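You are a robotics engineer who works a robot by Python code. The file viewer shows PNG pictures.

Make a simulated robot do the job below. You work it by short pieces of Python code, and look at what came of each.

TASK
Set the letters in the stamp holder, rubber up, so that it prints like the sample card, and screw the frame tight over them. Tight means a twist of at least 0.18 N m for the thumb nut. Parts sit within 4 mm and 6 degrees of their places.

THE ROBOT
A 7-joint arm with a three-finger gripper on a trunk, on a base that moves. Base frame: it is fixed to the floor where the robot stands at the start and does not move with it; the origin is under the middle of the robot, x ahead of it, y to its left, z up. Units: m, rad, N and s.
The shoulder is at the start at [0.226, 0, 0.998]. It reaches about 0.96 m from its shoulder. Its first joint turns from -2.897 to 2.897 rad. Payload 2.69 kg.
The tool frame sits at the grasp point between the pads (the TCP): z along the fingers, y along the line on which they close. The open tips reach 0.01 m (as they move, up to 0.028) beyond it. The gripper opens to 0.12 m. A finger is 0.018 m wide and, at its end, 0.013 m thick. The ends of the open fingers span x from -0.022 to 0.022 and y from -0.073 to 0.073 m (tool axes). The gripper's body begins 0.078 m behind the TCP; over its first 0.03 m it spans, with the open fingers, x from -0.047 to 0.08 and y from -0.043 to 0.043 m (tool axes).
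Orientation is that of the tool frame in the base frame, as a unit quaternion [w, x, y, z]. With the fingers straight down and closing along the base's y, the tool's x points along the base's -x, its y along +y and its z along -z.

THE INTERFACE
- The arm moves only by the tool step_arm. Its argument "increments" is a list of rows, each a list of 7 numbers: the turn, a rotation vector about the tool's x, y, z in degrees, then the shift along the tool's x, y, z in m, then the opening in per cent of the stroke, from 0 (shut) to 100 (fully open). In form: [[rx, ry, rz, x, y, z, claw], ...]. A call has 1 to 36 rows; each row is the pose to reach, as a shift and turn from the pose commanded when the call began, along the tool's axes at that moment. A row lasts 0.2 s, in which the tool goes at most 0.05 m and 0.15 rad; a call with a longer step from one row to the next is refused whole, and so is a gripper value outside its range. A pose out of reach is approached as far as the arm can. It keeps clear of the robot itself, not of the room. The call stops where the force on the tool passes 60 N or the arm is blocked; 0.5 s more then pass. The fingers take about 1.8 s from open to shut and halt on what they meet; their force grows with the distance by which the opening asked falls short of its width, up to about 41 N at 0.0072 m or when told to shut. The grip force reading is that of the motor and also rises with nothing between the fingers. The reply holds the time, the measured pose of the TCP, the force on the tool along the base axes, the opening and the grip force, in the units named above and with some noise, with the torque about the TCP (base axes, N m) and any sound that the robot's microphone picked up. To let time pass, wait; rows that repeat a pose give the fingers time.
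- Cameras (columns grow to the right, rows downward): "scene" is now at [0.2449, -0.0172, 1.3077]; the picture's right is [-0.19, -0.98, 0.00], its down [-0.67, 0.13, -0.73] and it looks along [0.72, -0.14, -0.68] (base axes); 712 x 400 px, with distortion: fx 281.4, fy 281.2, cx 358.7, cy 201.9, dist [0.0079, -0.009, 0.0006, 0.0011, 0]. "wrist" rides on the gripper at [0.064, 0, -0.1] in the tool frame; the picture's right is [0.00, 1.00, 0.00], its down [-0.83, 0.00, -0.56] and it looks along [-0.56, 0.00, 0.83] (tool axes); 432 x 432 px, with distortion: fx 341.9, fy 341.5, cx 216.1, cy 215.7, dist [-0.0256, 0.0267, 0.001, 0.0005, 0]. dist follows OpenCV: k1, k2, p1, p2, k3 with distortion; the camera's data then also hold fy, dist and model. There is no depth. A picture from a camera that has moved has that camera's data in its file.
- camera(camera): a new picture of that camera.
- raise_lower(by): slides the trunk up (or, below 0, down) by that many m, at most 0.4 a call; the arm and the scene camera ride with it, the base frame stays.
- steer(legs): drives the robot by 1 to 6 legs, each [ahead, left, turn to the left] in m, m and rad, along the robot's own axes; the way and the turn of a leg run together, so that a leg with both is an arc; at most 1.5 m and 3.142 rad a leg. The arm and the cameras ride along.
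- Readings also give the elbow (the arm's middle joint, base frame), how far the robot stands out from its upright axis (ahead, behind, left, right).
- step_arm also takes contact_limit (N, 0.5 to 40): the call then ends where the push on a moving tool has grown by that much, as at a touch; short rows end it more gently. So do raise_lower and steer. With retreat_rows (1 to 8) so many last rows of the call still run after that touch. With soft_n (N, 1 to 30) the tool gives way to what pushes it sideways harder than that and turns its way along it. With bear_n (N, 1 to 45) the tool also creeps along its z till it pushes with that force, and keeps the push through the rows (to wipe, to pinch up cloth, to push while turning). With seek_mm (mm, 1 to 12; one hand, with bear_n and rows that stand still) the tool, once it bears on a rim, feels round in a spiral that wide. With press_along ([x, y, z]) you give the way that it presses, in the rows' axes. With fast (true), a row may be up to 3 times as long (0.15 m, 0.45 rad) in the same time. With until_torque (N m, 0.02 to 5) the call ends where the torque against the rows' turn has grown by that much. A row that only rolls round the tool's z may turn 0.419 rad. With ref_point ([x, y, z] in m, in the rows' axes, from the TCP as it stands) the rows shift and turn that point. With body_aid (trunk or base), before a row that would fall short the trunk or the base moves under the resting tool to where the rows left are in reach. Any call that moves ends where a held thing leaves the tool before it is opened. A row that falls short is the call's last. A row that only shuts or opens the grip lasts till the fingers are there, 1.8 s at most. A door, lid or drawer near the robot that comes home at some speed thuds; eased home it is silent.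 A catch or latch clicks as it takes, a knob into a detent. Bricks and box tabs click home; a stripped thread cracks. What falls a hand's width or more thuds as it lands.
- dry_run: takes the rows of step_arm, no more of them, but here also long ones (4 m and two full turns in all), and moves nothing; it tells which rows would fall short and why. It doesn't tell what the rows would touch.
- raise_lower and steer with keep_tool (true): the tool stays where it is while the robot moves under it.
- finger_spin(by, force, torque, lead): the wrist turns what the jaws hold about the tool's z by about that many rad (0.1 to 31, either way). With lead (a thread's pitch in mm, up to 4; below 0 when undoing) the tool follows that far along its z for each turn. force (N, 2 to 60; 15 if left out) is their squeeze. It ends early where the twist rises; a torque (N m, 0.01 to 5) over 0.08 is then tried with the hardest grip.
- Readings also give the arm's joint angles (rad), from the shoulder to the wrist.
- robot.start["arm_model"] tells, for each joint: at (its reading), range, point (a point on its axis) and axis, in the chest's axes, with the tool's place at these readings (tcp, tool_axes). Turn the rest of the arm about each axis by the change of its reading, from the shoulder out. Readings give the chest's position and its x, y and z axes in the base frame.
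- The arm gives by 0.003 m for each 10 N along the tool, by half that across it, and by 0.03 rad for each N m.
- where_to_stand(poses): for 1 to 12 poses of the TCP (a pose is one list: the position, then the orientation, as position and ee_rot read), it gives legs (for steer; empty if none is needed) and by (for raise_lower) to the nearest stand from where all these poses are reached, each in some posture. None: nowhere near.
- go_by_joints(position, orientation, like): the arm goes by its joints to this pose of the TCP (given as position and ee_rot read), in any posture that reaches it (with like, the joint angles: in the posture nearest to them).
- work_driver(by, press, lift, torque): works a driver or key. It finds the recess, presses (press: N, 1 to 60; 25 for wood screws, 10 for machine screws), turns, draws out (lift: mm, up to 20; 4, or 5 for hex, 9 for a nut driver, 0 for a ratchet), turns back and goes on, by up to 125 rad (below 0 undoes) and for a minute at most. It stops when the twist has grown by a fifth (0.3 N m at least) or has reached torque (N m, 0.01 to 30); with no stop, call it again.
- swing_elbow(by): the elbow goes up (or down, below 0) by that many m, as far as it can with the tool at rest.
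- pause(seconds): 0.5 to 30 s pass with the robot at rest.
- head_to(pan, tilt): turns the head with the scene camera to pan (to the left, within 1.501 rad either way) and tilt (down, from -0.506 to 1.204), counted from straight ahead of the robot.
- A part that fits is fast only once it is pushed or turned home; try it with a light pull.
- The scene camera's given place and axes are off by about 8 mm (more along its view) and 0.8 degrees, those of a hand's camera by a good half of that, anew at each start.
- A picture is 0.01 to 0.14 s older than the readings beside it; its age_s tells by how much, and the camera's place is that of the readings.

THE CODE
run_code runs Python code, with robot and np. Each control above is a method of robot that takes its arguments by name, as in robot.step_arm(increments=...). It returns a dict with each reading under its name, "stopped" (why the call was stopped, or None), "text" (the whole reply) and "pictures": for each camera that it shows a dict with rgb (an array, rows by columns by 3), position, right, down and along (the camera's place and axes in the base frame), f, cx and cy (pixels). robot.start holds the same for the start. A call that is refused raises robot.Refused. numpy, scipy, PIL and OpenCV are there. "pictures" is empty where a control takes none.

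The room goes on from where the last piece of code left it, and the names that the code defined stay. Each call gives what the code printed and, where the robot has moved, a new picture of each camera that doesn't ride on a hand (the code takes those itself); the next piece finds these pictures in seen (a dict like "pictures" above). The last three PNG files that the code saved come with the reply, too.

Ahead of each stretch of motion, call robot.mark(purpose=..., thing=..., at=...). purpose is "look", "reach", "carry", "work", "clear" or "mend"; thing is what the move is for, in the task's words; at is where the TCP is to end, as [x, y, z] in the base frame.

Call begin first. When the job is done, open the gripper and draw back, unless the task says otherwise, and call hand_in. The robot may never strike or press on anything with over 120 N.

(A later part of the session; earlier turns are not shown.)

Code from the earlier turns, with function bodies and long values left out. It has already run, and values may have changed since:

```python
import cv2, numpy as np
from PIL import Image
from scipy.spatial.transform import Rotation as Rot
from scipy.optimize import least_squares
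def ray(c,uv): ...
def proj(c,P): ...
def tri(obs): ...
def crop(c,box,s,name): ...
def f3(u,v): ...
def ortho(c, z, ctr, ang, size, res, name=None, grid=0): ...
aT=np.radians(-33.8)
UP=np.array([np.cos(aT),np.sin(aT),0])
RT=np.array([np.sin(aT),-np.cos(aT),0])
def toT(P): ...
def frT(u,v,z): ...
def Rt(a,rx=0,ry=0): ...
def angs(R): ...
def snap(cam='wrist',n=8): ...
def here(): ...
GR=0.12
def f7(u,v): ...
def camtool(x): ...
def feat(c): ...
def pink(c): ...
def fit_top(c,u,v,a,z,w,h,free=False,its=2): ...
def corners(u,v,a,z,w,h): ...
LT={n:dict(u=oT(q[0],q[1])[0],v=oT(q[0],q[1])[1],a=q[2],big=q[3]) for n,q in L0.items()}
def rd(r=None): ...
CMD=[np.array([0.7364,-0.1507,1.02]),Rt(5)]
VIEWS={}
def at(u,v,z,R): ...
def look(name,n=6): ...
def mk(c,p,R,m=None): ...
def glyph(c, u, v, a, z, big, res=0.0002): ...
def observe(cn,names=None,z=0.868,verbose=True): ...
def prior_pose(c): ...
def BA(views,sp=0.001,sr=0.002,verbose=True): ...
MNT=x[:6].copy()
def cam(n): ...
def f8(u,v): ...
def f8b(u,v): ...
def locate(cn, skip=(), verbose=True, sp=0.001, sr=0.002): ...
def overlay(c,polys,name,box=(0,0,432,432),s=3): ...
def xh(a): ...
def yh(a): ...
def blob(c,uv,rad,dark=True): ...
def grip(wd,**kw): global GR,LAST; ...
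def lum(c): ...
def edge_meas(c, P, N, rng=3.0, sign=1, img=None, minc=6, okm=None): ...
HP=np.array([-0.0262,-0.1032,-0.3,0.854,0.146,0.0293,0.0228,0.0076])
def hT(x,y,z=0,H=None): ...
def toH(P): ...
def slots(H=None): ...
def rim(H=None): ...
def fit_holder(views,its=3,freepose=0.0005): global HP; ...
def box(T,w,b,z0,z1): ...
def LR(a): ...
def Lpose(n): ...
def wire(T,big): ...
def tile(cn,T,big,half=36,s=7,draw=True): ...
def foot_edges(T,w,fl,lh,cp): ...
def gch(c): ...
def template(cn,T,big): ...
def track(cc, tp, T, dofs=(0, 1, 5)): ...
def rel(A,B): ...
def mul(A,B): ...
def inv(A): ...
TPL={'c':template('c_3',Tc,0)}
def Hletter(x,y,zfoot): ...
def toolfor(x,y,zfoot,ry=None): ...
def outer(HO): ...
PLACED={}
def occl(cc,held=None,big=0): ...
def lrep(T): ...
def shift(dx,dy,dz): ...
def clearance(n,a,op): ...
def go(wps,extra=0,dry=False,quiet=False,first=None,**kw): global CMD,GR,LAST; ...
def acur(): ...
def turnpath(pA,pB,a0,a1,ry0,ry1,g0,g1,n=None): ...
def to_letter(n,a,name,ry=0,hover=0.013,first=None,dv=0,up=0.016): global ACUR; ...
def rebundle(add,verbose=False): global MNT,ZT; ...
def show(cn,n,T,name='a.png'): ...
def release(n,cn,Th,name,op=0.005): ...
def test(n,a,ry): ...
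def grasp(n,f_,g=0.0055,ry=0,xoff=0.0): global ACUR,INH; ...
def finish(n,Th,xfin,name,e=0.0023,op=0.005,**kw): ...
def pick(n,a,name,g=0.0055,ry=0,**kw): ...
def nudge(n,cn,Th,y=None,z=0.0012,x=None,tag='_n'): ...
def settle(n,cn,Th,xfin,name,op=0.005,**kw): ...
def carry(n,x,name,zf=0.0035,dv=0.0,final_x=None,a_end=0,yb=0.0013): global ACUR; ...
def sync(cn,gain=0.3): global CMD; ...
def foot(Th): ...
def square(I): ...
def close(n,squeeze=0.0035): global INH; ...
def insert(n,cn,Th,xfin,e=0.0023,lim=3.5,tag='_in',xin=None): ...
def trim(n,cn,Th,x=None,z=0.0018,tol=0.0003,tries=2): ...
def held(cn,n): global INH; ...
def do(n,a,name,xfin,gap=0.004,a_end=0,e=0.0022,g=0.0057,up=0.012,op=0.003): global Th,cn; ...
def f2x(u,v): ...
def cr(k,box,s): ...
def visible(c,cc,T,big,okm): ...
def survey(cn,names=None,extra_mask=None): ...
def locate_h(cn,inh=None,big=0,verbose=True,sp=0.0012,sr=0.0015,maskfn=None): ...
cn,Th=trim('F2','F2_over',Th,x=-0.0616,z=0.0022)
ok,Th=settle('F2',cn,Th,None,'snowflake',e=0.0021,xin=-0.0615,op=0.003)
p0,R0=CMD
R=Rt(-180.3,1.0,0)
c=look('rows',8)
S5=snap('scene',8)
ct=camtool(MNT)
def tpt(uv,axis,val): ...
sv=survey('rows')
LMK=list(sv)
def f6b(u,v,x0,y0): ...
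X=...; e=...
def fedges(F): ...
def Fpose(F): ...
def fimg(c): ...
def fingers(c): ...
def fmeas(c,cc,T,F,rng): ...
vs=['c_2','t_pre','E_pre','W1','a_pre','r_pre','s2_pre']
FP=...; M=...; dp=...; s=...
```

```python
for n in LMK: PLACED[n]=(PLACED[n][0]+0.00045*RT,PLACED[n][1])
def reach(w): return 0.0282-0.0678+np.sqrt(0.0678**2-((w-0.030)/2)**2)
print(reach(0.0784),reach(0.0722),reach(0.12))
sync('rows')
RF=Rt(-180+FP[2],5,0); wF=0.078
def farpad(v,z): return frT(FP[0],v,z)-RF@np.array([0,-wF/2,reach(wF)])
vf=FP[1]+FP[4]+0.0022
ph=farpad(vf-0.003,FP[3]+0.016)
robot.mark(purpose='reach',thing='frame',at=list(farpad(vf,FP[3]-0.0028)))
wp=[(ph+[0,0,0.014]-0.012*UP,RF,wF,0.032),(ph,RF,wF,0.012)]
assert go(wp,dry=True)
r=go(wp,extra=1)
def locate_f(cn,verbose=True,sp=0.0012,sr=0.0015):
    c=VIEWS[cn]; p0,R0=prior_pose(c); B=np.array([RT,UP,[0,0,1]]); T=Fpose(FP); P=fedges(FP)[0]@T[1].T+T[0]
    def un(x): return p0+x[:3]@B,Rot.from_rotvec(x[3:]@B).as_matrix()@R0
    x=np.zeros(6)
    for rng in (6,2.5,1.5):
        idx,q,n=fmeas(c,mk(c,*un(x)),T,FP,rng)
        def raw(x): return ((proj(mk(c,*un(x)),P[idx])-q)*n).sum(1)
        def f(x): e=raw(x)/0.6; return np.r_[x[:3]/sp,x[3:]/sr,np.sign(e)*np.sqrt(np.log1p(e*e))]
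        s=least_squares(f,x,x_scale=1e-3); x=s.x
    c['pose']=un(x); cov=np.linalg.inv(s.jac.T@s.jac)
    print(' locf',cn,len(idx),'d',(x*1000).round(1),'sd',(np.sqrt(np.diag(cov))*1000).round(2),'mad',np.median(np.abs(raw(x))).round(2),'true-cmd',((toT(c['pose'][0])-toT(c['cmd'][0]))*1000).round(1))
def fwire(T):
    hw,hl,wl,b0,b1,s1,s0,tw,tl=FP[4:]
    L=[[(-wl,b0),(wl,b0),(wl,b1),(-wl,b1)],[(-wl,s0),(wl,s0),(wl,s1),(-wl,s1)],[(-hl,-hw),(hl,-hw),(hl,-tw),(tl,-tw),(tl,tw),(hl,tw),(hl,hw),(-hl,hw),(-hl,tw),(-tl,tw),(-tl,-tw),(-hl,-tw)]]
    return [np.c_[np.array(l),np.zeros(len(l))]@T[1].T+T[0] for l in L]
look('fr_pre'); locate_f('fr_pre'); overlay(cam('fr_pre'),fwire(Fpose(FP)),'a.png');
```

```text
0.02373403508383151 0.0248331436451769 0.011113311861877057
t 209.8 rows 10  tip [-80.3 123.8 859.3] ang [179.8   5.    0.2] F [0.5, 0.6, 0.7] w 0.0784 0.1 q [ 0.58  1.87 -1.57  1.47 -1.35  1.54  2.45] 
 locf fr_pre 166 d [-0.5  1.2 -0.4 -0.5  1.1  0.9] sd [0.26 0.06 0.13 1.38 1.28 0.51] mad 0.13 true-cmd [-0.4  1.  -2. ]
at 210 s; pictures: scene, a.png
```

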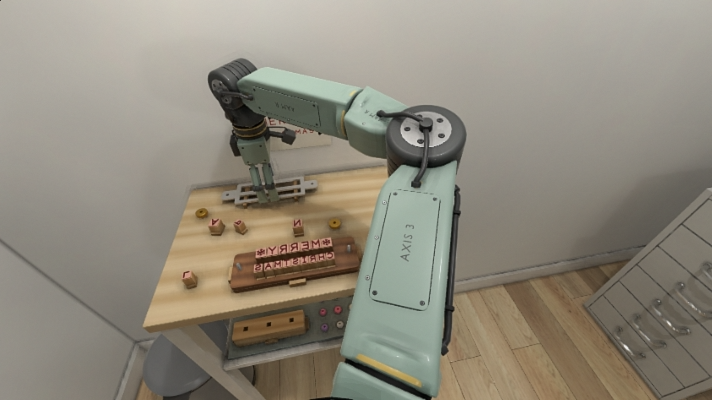

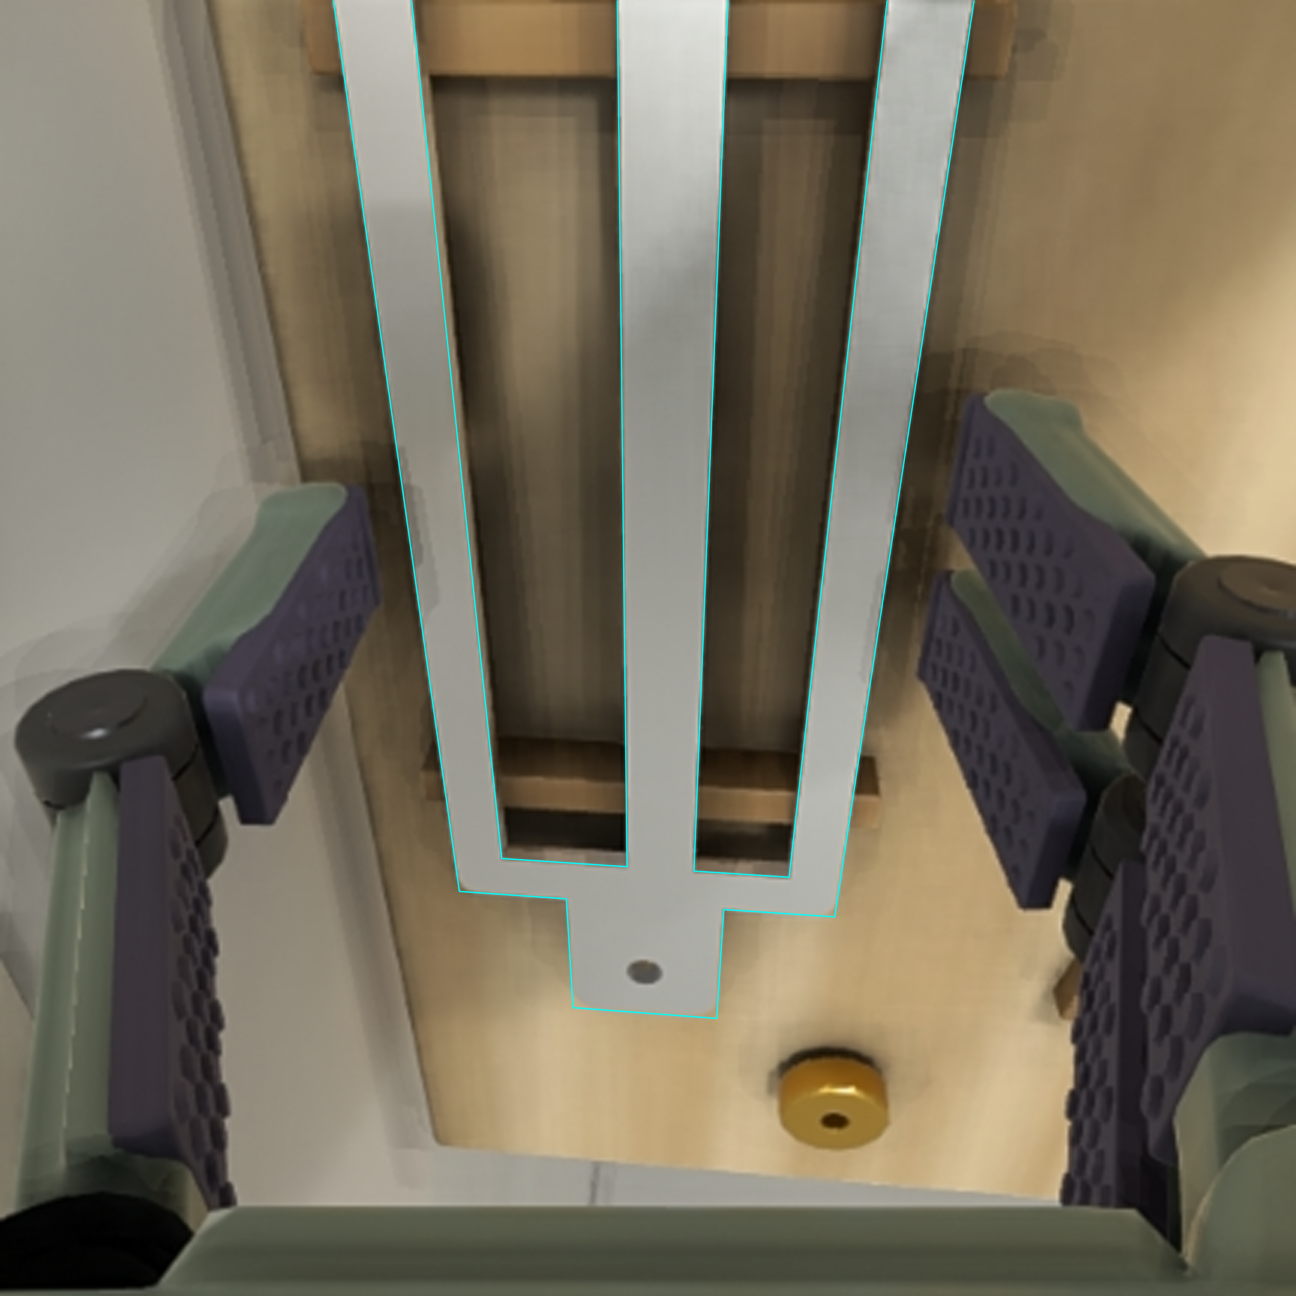

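```python
sync('fr_pre'); wF=0.0784
pg=farpad(vf,FP[3]-0.0028); pm=pg.copy(); pm[2]+=0.011
r=go([(pm,RF,GR,0.005),(pg,RF,GR,0.005)],extra=1,contact_limit=4)
look('fr_at'); locate_f('fr_at'); p,R=VIEWS['fr_at']['pose']
print('far tip',(toT(p+R@[0,-wF/2,reach(wF)])-[FP[0],FP[1]+FP[4],FP[3]])*1000,'near tip',(toT(p+R@[0,wF/2,reach(wF)])-[FP[0],FP[1]-FP[4],FP[3]])*1000,angs(R))
overlay(cam('fr_at'),fwire(Fpose(FP)),'a.png');
```

```text
t 211.3 rows 6  tip [-81.1 127.1 841.7] ang [179.8   4.9   0.2] F [-0.6, 0.5, 0.3] w 0.0784 0.1 q [ 0.58  1.84 -1.6   1.48 -1.36  1.52  2.46] 
 locf fr_at 159 d [ 0.   1.  -0.2 -0.4  1.   0.8] sd [0.24 0.04 0.11 1.34 1.22 0.47] mad 0.12 true-cmd [-0.5 -0.7  0.1]
far tip [-0.3968  1.4496 -2.7992] near tip [-0.6803 -4.4611 -9.5199] [179.792    4.9176   0.1106]
at 211 s; pictures: scene, a.png
```

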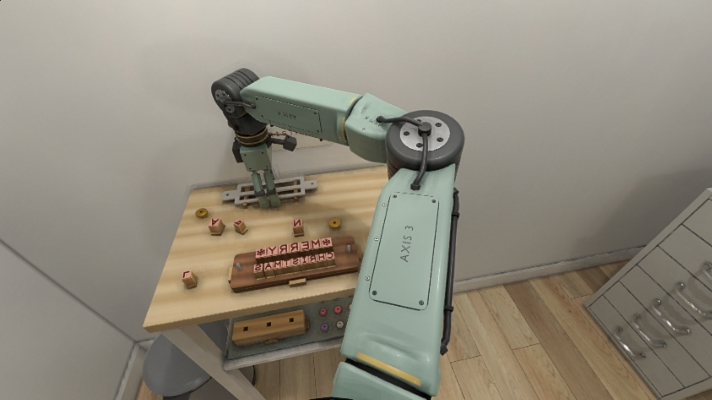

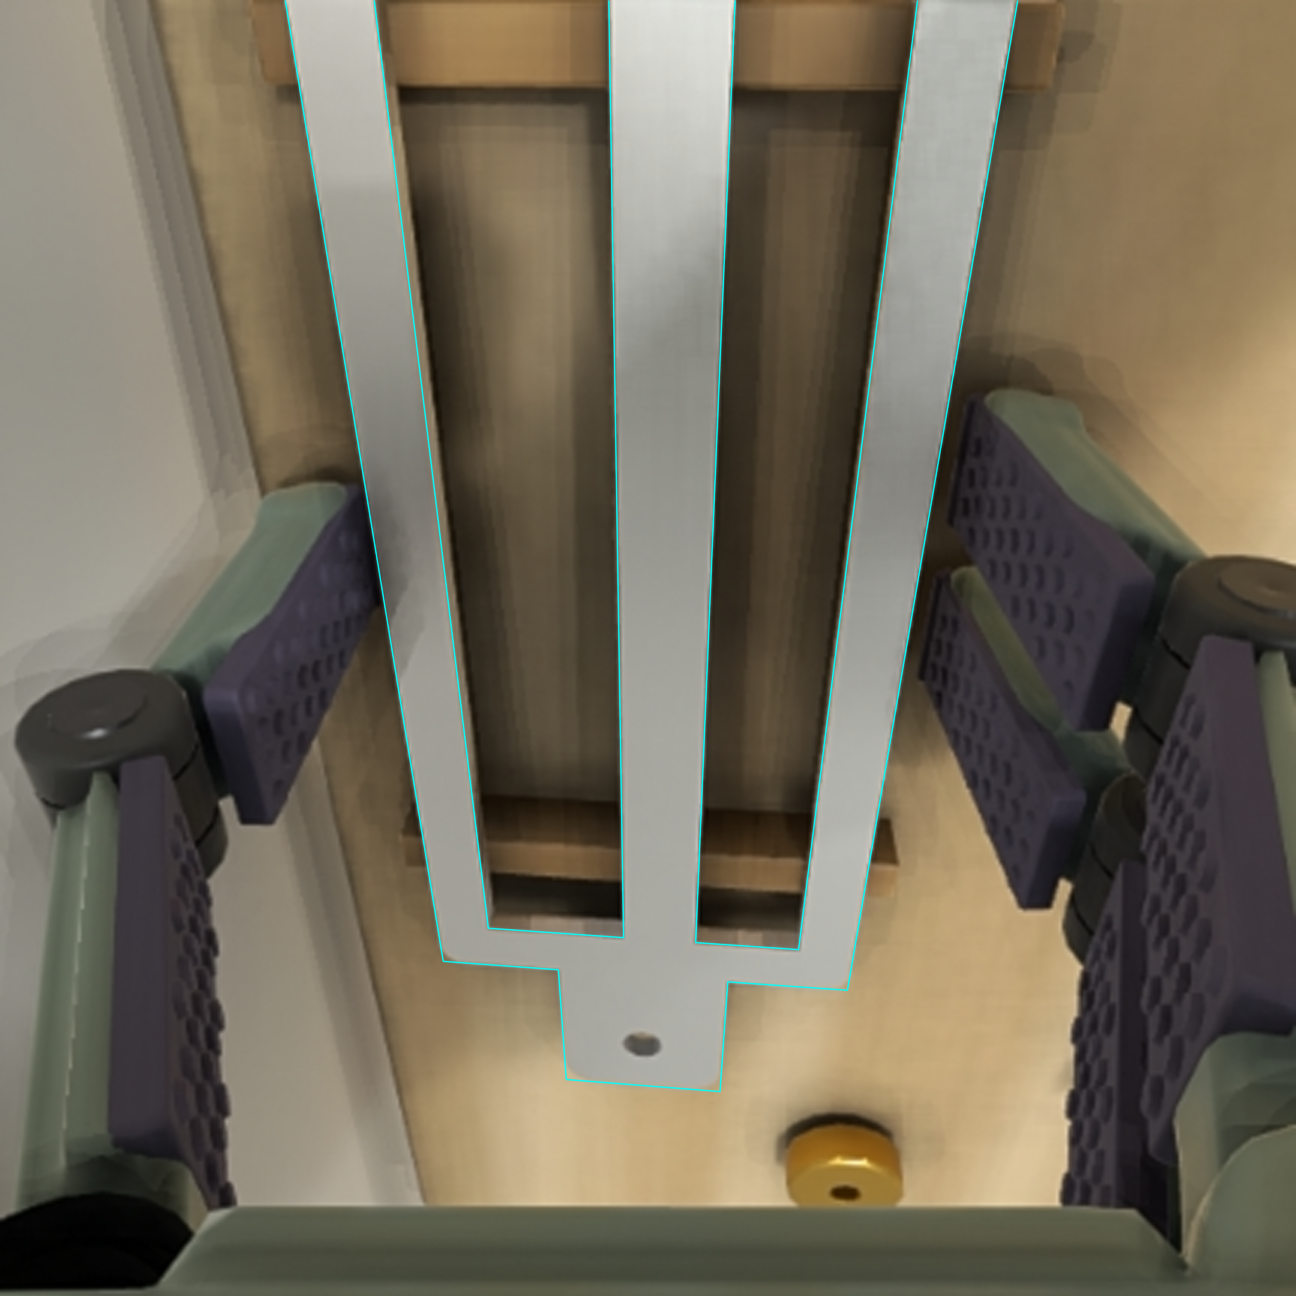

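```python
FIN=rel(VIEWS['fr_at']['pose'],Fpose(FP)); sync('fr_at')
grip(0.067)
def frame_in_hand(cn,rngs=(6,2.5,1.5)):
    global FIN
    c=VIEWS[cn]; ct=mk(c,np.zeros(3),np.eye(3)); Pl=fedges(FP)[0]; I0=FIN; x=np.zeros(6)
    def un(x): return I0[0]+I0[1]@x[:3],I0[1]@Rot.from_rotvec(x[3:]).as_matrix()
    p0,R0=prior_pose(c); cw=mk(c,p0,R0)
    for rng in rngs:
        idx,q,n=fmeas(c,cw,mul((p0,R0),un(x)),FP,rng)
        def raw(x): T=un(x); return ((proj(ct,Pl[idx]@T[1].T+T[0])-q)*n).sum(1)
        def f(x): e=raw(x)/0.6; return np.r_[x[:3]/[0.001,0.003,0.001],x[3:]/0.02,np.sign(e)*np.sqrt(np.log1p(e*e))]
        s=least_squares(f,x,x_scale=1e-3); x=s.x
    FIN=un(x); cov=np.linalg.inv(s.jac.T@s.jac)
    print(' frame',cn,len(idx),'slip',(x[:3]*1000).round(2),np.degrees(x[3:]).round(2),'sd',(np.sqrt(np.diag(cov))*1000).round(2),'mad',np.median(np.abs(raw(x))).round(2))
c=look('fr_sh'); c['pose']=VIEWS['fr_at']['pose']; frame_in_hand('fr_sh')
overlay(cam('fr_sh'),fwire(mul(c['pose'],FIN)),'a.png',s=2);
```

```text
grip t 212.4 None w 0.0718 f 23.7 F [-0.2, -0.6, 0.2] [0.9168, -0.1011, 0.8722]
 frame fr_sh 150 slip [-0.42 -1.82 -0.69] [-0.   -0.14  0.08] sd [0.3  0.03 0.11 3.1  1.96 0.49] mad 0.12
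at 212 s; pictures: scene, a.png
```

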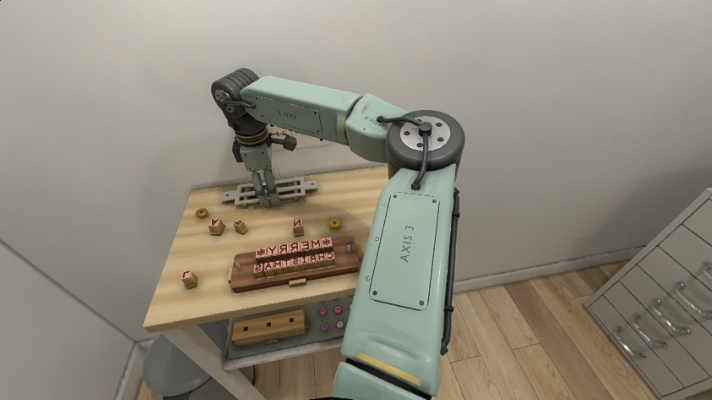

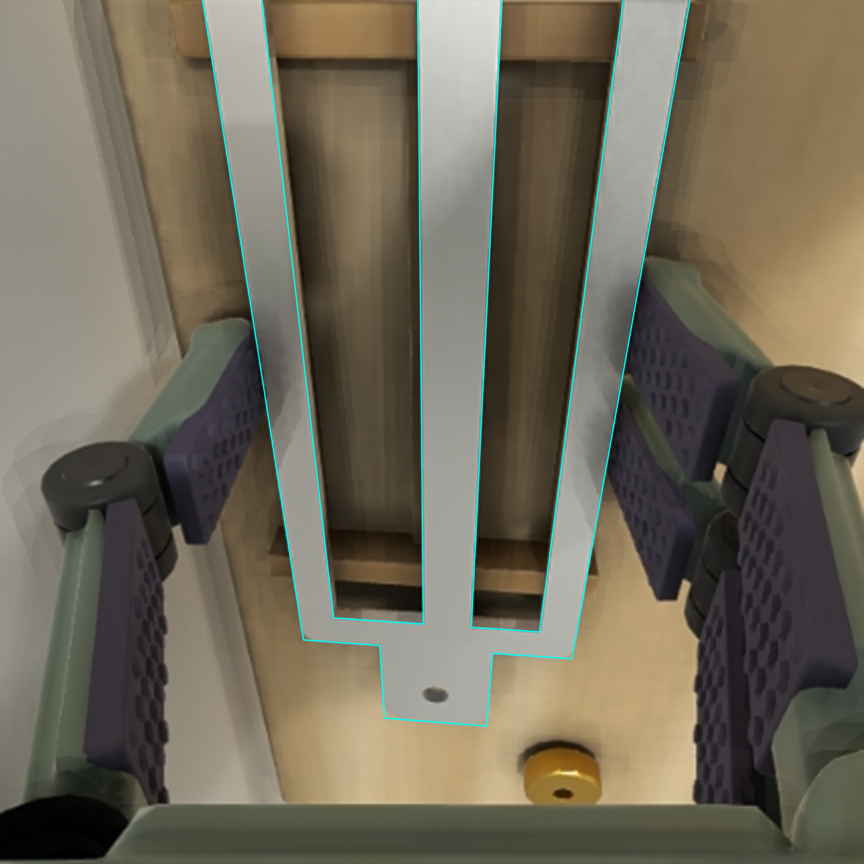

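```python
def Fgoal(ztop,x=0.0,y=0.0): return hT(x,y,ztop),LR(HP[2])
pe,Re=mul(Fgoal(0.029,0,0.0008),inv(FIN)); print(angs(Re))
p0,R0=CMD; zc=0.896-FP[3]
pA=p0+[0,0,0.02]-0.004*UP; pA2=p0+[0,0,zc]-0.03*UP; pB=pe.copy(); pB[2]=p0[2]+zc; pB+=0.002*UP
robot.mark(purpose='carry',thing='frame',at=list(pe-[0,0,0.018]))
wp=[(pA,R0,GR,0.012),(pA2,R0,GR,0.02),(pB,Re,GR,0.028),(pe,Re,GR,0.006)]
assert go(wp,dry=True)
r=go(wp,extra=1)
def fmask(cc,pose):
    T=mul(pose,FIN); m=np.ones((432,432),np.uint8); hw,hl,wl,b0,b1,s1,s0,tw,tl=FP[4:]
    for x0,x1,y0,y1 in [(-hl,hl,b1,hw),(-hl,hl,-hw,s0),(-hl,hl,s1,b0),(-hl,-wl,-hw,hw),(-tl,-hl,-tw,tw)]:
        Pl=np.array([(x,y,z) for x in (x0,min(x1,0.07)) for y in(y0,y1) for z in(0,-0.003)]); q=proj(cc,Pl@T[1].T+T[0]); cv2.fillConvexPoly(m,cv2.convexHull(q.astype(np.int32)),0)
    return cv2.erode(m,np.ones((3,3),np.uint8))>0
def frep(T):
    e=np.degrees(Rot.from_matrix(LR(HP[2]).T@T[1]).as_rotvec()); return 'centre %s Lhole %s Rhole %s rot %s'%((toH(T[0])*1000).round(2),(toH(T[0]-T[1][:,0]*0.1032)*1000).round(2),(toH(T[0]+T[1][:,0]*0.1032)*1000).round(2),e.round(2))
c=look('fr_over',8); frame_in_hand('fr_over'); crop(c,(0,0,432,432),3,'b.png')
locate_h('fr_over',maskfn=fmask); TF=mul(c['pose'],FIN); print(frep(TF))
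```

```text
[179.5818   4.9197  -0.0289]
t 215.7 rows 15  tip [ -26.  -101.6  876.2] ang [179.6   4.9   0.1] F [0.1, -0.5, -1.0] w 0.0718 23.5 q [ 1.12  1.92 -1.28  2.28 -1.2   1.52  2.77] 
 frame fr_over 131 slip [-0.28 -0.04 -0.05] [ 0.29 -0.01  0.02] sd [0.43 0.03 0.12 4.16 2.18 0.56] mad 0.09
numpy/_core/fromnumeric.py:3860: RuntimeWarning: Mean of empty slice.
  return _methods._mean(a, axis=axis, dtype=dtype,
numpy/_core/_methods.py:144: RuntimeWarning: invalid value encountered in scalar divide
  ret = ret.dtype.type(ret / rcount)
 loch fr_over n 0 ['s1', 't', 'm', 'a', 's2', 'R1', 'R2', 'Y', 'F2'] [ 0.2 -0.2 -0.   0.2 -0.1  0.2  0.   0.   0.  -0.1  0.  -0.1  0.1  0.1 -0.2 -0.  -0.  -0.1] d [ 1.3 -0.9 -0.1 -0.1 -0.1 -0.4] sd [0.21 0.08 0.3 ] mad nan true-cmd [ 1.6 -0.8  1.6]
centre [ 1.31 -0.02 30.52] Lhole [-101.89   -0.07   30.28] Rhole [104.51   0.03  30.76] rot [ 0.22 -0.13  0.03]
at 216 s; pictures: scene, b.png
```

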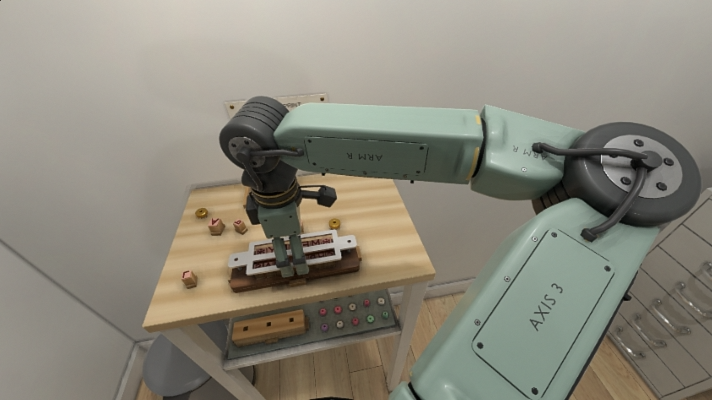

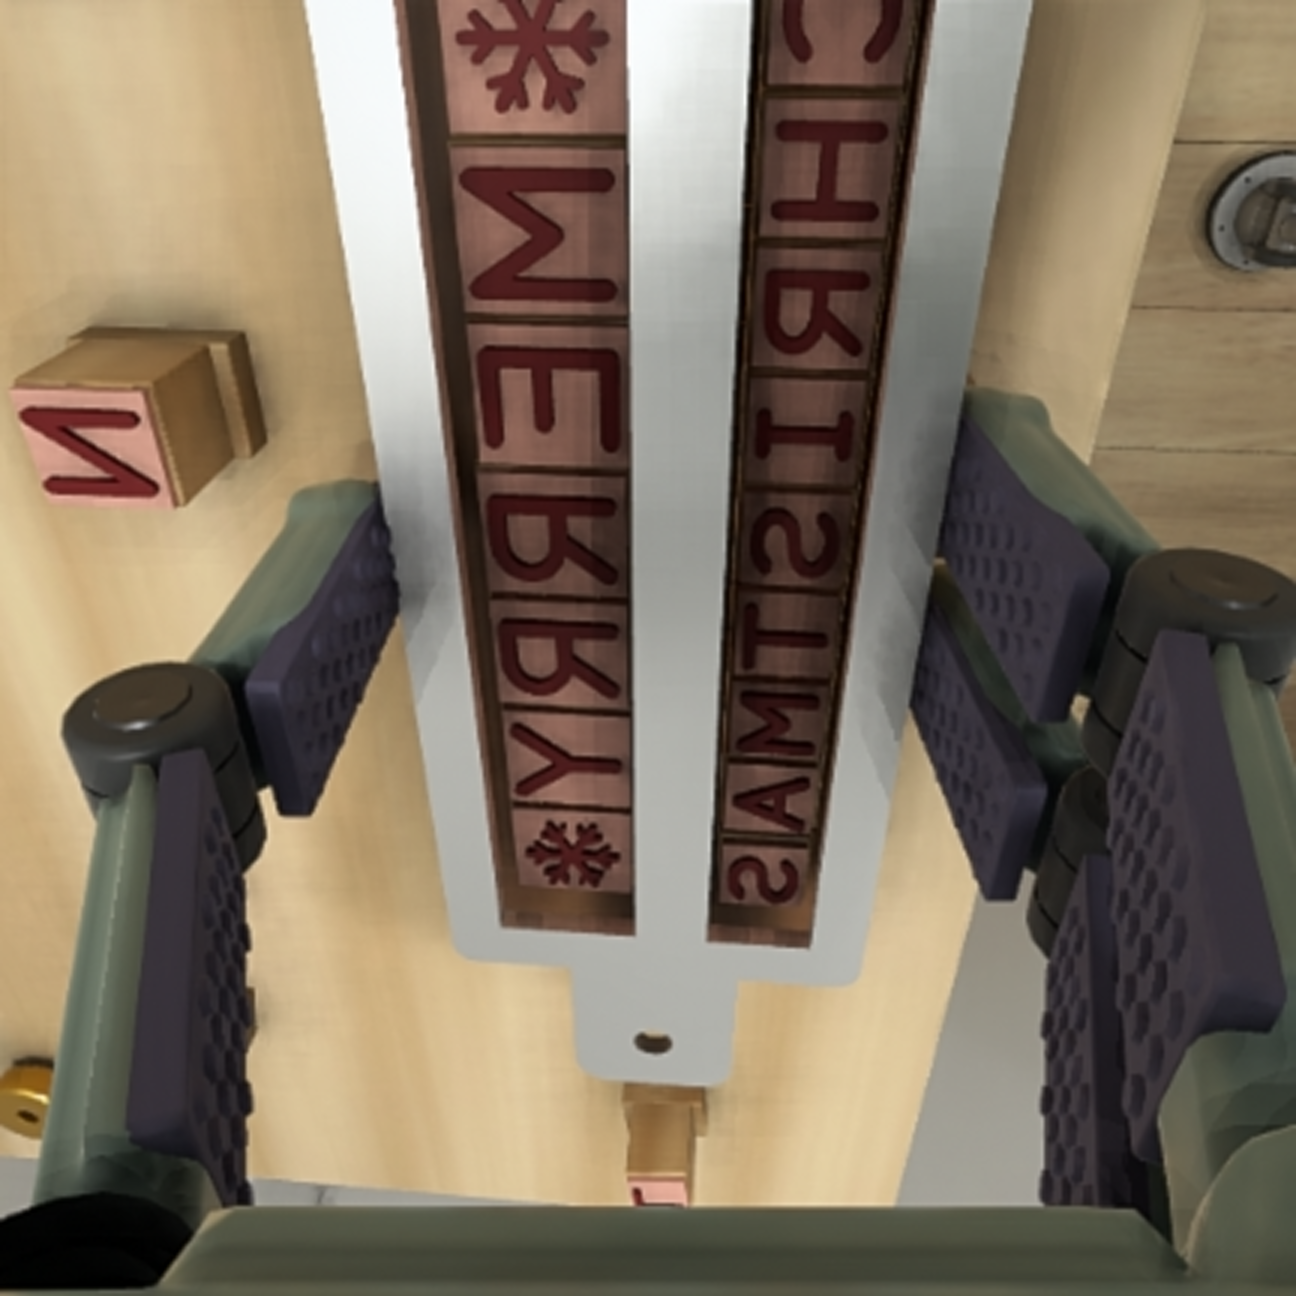

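```python
cc=cam('fr_over')
o=ortho(cc,HP[3]+0.021,hT(0,0),aT+np.radians(HP[2]),(0.16,0.07),0.0001)
for i in range(10):
    x=int(800+(0.073-0.016*i)*1e4); cv2.line(o,(x,600),(x,660),(0,255,255),1); cv2.line(o,(x,400),(x,450),(0,255,255),1)
for i in range(8):
    x=int(800+(0.073-0.02057*i)*1e4); cv2.line(o,(x,40),(x,90),(0,255,255),1); cv2.line(o,(x,310),(x,350),(0,255,255),1)
Image.fromarray(o).save('a.png')
g=o.astype(float); pk=(g[...,0]-g[...,1])
for (r0,r1),w,nn in (((458,470),0.016,8),((108,122),0.02057,6)):
    pr=pk[r0:r1].mean(0); res=[]
    for i in range(1,nn+1):
        x=int(800+(0.073-w*i)*1e4); seg=pr[x-22:x+23]; wv=np.clip(np.percentile(seg,75)-seg-2,0,None); res.append(round((wv*np.arange(-22,23)).sum()/wv.sum()/10,2))
    print(res)
# frame ends from the frame-plane picture
o2=ortho(cc,TF[0][2],hT(-0.09,0),aT+np.radians(HP[2]),(0.07,0.07),0.0001,'b.png',0.01)
```

```text
code79:13: RuntimeWarning: invalid value encountered in scalar divide
  x=int(800+(0.073-w*i)*1e4); seg=pr[x-22:x+23]; wv=np.clip(np.percentile(seg,75)-seg-2,0,None); res.append(round((wv*np.arange(-22,23)).sum()/wv.sum()/10,2))
[np.float64(0.05), np.float64(0.18), np.float64(nan), np.float64(nan), np.float64(nan), np.float64(nan), np.float64(0.78), np.float64(-0.79)]
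[np.float64(-0.65), np.float64(-0.48), np.float64(-0.71), np.float64(-0.41), np.float64(-0.6), np.float64(-0.82)]
at 216 s; pictures: a.png, b.png
```

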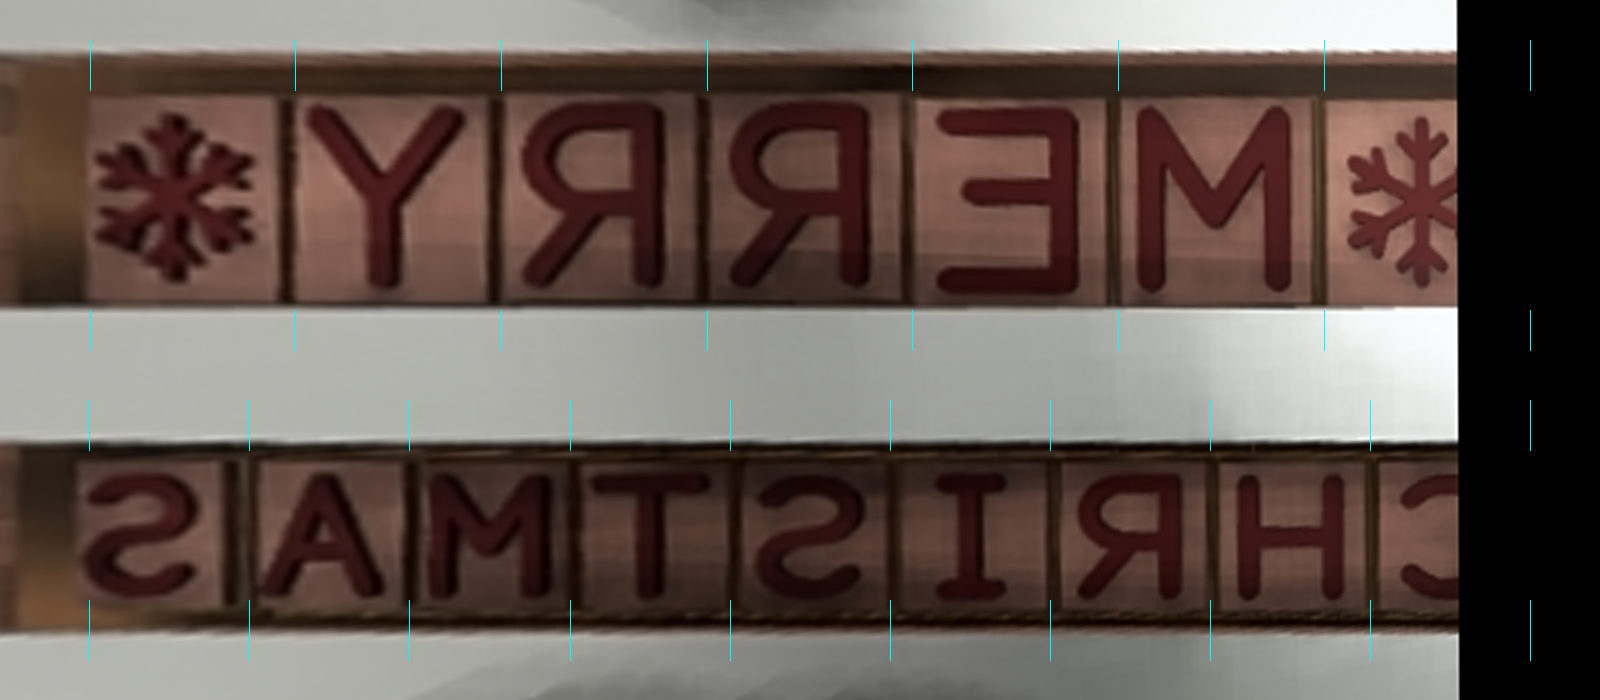

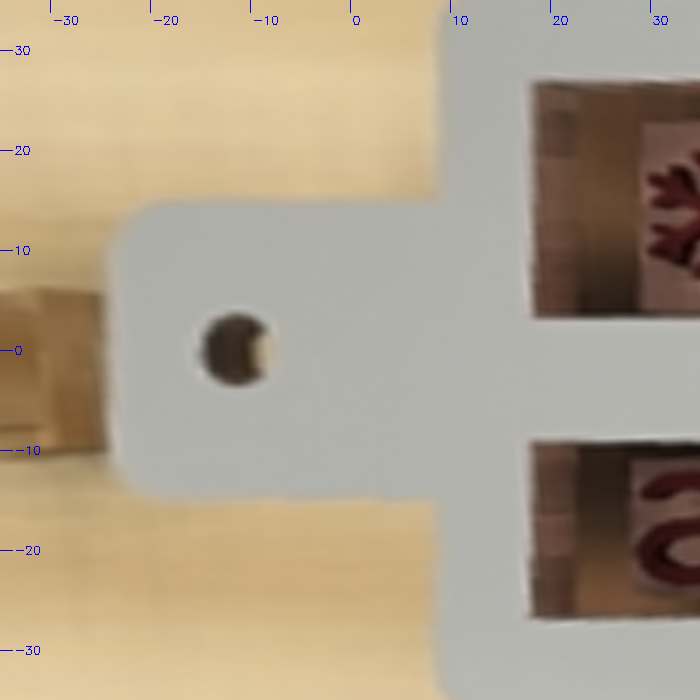

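```python
import warnings; warnings.filterwarnings('ignore')
sync('fr_over',0); h=toH(TF[0])
r=go([(shift(-0.0015,0.0-h[1],0.0275-h[2]),CMD[1],GR,0.002)],extra=1)
def fcheck(cn):
    global TF
    c=look(cn,8); frame_in_hand(cn,(2.5,1.5)); locate_h(cn,maskfn=fmask); TF=mul(c['pose'],FIN); print(frep(TF)); return c
c=fcheck('fr_o2'); crop(c,(110,0,350,400),3,'a.png')
```

```text
t 216.4 rows 3  tip [ -26.6 -102.5  873.3] ang [179.7   4.8  -0.1] F [-0.2, -0.5, -0.3] w 0.0718 23.0 q [ 1.11  1.92 -1.29  2.28 -1.21  1.51  2.78] 
 frame fr_o2 135 slip [ 0.27  0.02 -0.  ] [-0.07  0.04 -0.  ] sd [0.41 0.03 0.12 4.04 2.15 0.54] mad 0.11
 loch fr_o2 n 0 ['s1', 't', 'm', 'a', 's2', 'R1', 'R2', 'Y', 'F2'] [ 0.2 -0.1  0.   0.3 -0.   0.1  0.  -0.  -0.1 -0.2  0.1 -0.   0.1  0.1 -0.3 -0.  -0.1 -0.2] d [ 0.6  0.3 -0.7 -0.  -0.4 -0.9] sd [0.2  0.08 0.29] mad nan true-cmd [-0.2 -0.4  0. ]
centre [-0.13 -0.38 27.51] Lhole [-103.33   -0.6    27.66] Rhole [103.07  -0.16  27.35] rot [0.13 0.09 0.12]
at 216 s; pictures: scene, a.png
```

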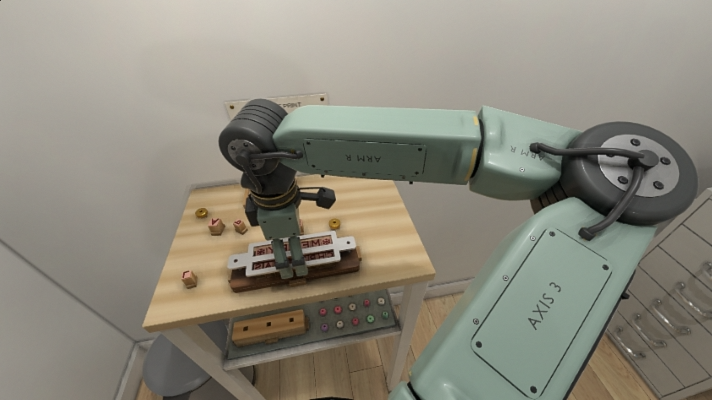

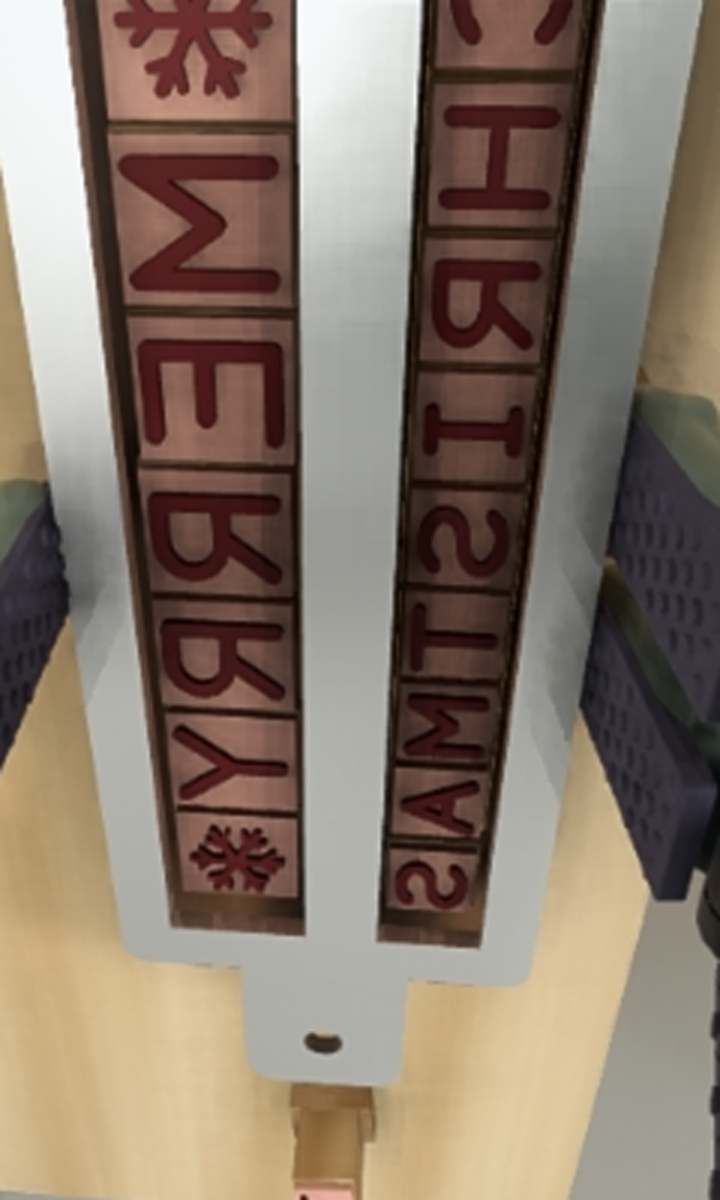

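```python
sync('fr_o2',0); h=toH(TF[0])
r=go([(shift(0.0001,0.0001,0.0118-h[2]),CMD[1],GR,0.002)],extra=1,contact_limit=4); print(r['wrist_torque'])
c=fcheck('fr_in'); crop(c,(60,0,380,400),3,'a.png')
```

```text
t 218.6 rows 10  tip [ -25.3 -102.2  859.5] ang [179.7   4.8   0. ] F [0.8, -0.3, 2.8] w 0.0718 23.1 q [ 1.11  1.91 -1.33  2.3  -1.24  1.49  2.79] 
[0.08, 0.09, 0.04]
 frame fr_in 146 slip [-0.19  0.02  0.04] [-0.2  -0.07 -0.02] sd [0.31 0.03 0.11 3.08 2.18 0.5 ] mad 0.13
 loch fr_in n 10 [] [] d [ 0.4  0.1 -0.2 -0.  -0.1 -0. ] sd [0.87 0.38 0.64] mad 0.08 true-cmd [ 0.6 -0.1  1.9]
centre [ 0.44 -0.42 13.77] Lhole [-102.76   -0.59   13.59] Rhole [103.64  -0.25  13.95] rot [-0.15 -0.1   0.1 ]
at 219 s; pictures: scene, a.png
```

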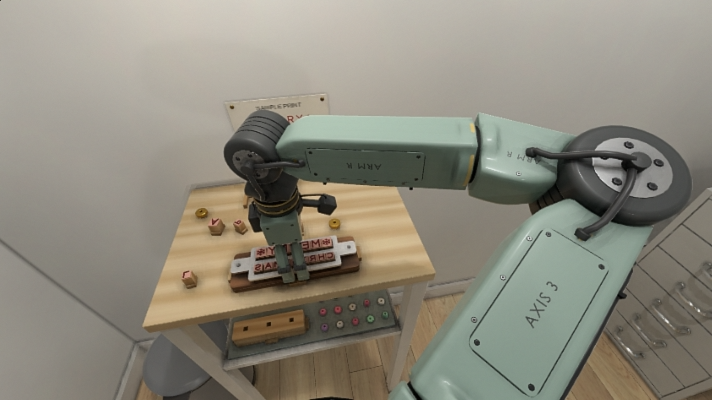

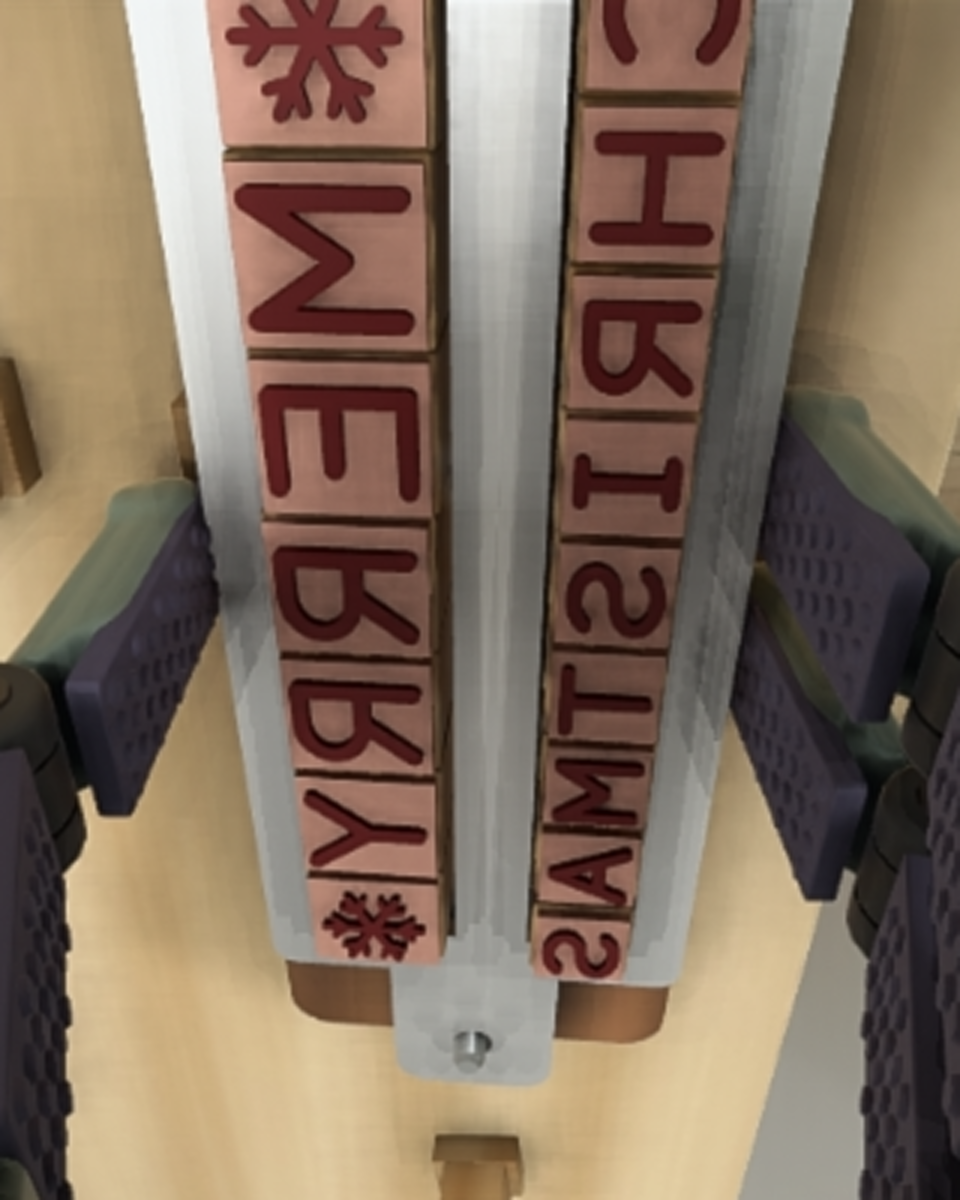

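```python
robot.mark(purpose='clear',thing='frame',at=list(CMD[0]+[0,0,0.03]))
r=grip(0.080); print(r['text'][-200:])
c=look('fr_rel',8); c['pose']=VIEWS['fr_in']['pose']; crop(c,(60,0,380,400),3,'a.png')
S6=snap('scene',8); crop(S6,(215,220,375,300),9,'b.png')
```

```text
grip t 219.2 None w 0.0801 f 0.1 F [0.2, 0.0, 0.3] [0.6964, -0.0201, 0.8857]
.278, -0.602]
stands out: [0.638, 0.306, 0.306, 0.356]
chest position: [0.3028, 0.205, 0.9977]
chest axes: [[0.8224, -0.569, 0.0], [0.569, 0.8224, 0.0], [0.0, 0.0, 1.0]]
head pan, tilt: [-0.192, 0.75]
at 219 s; pictures: scene, a.png, b.png
```

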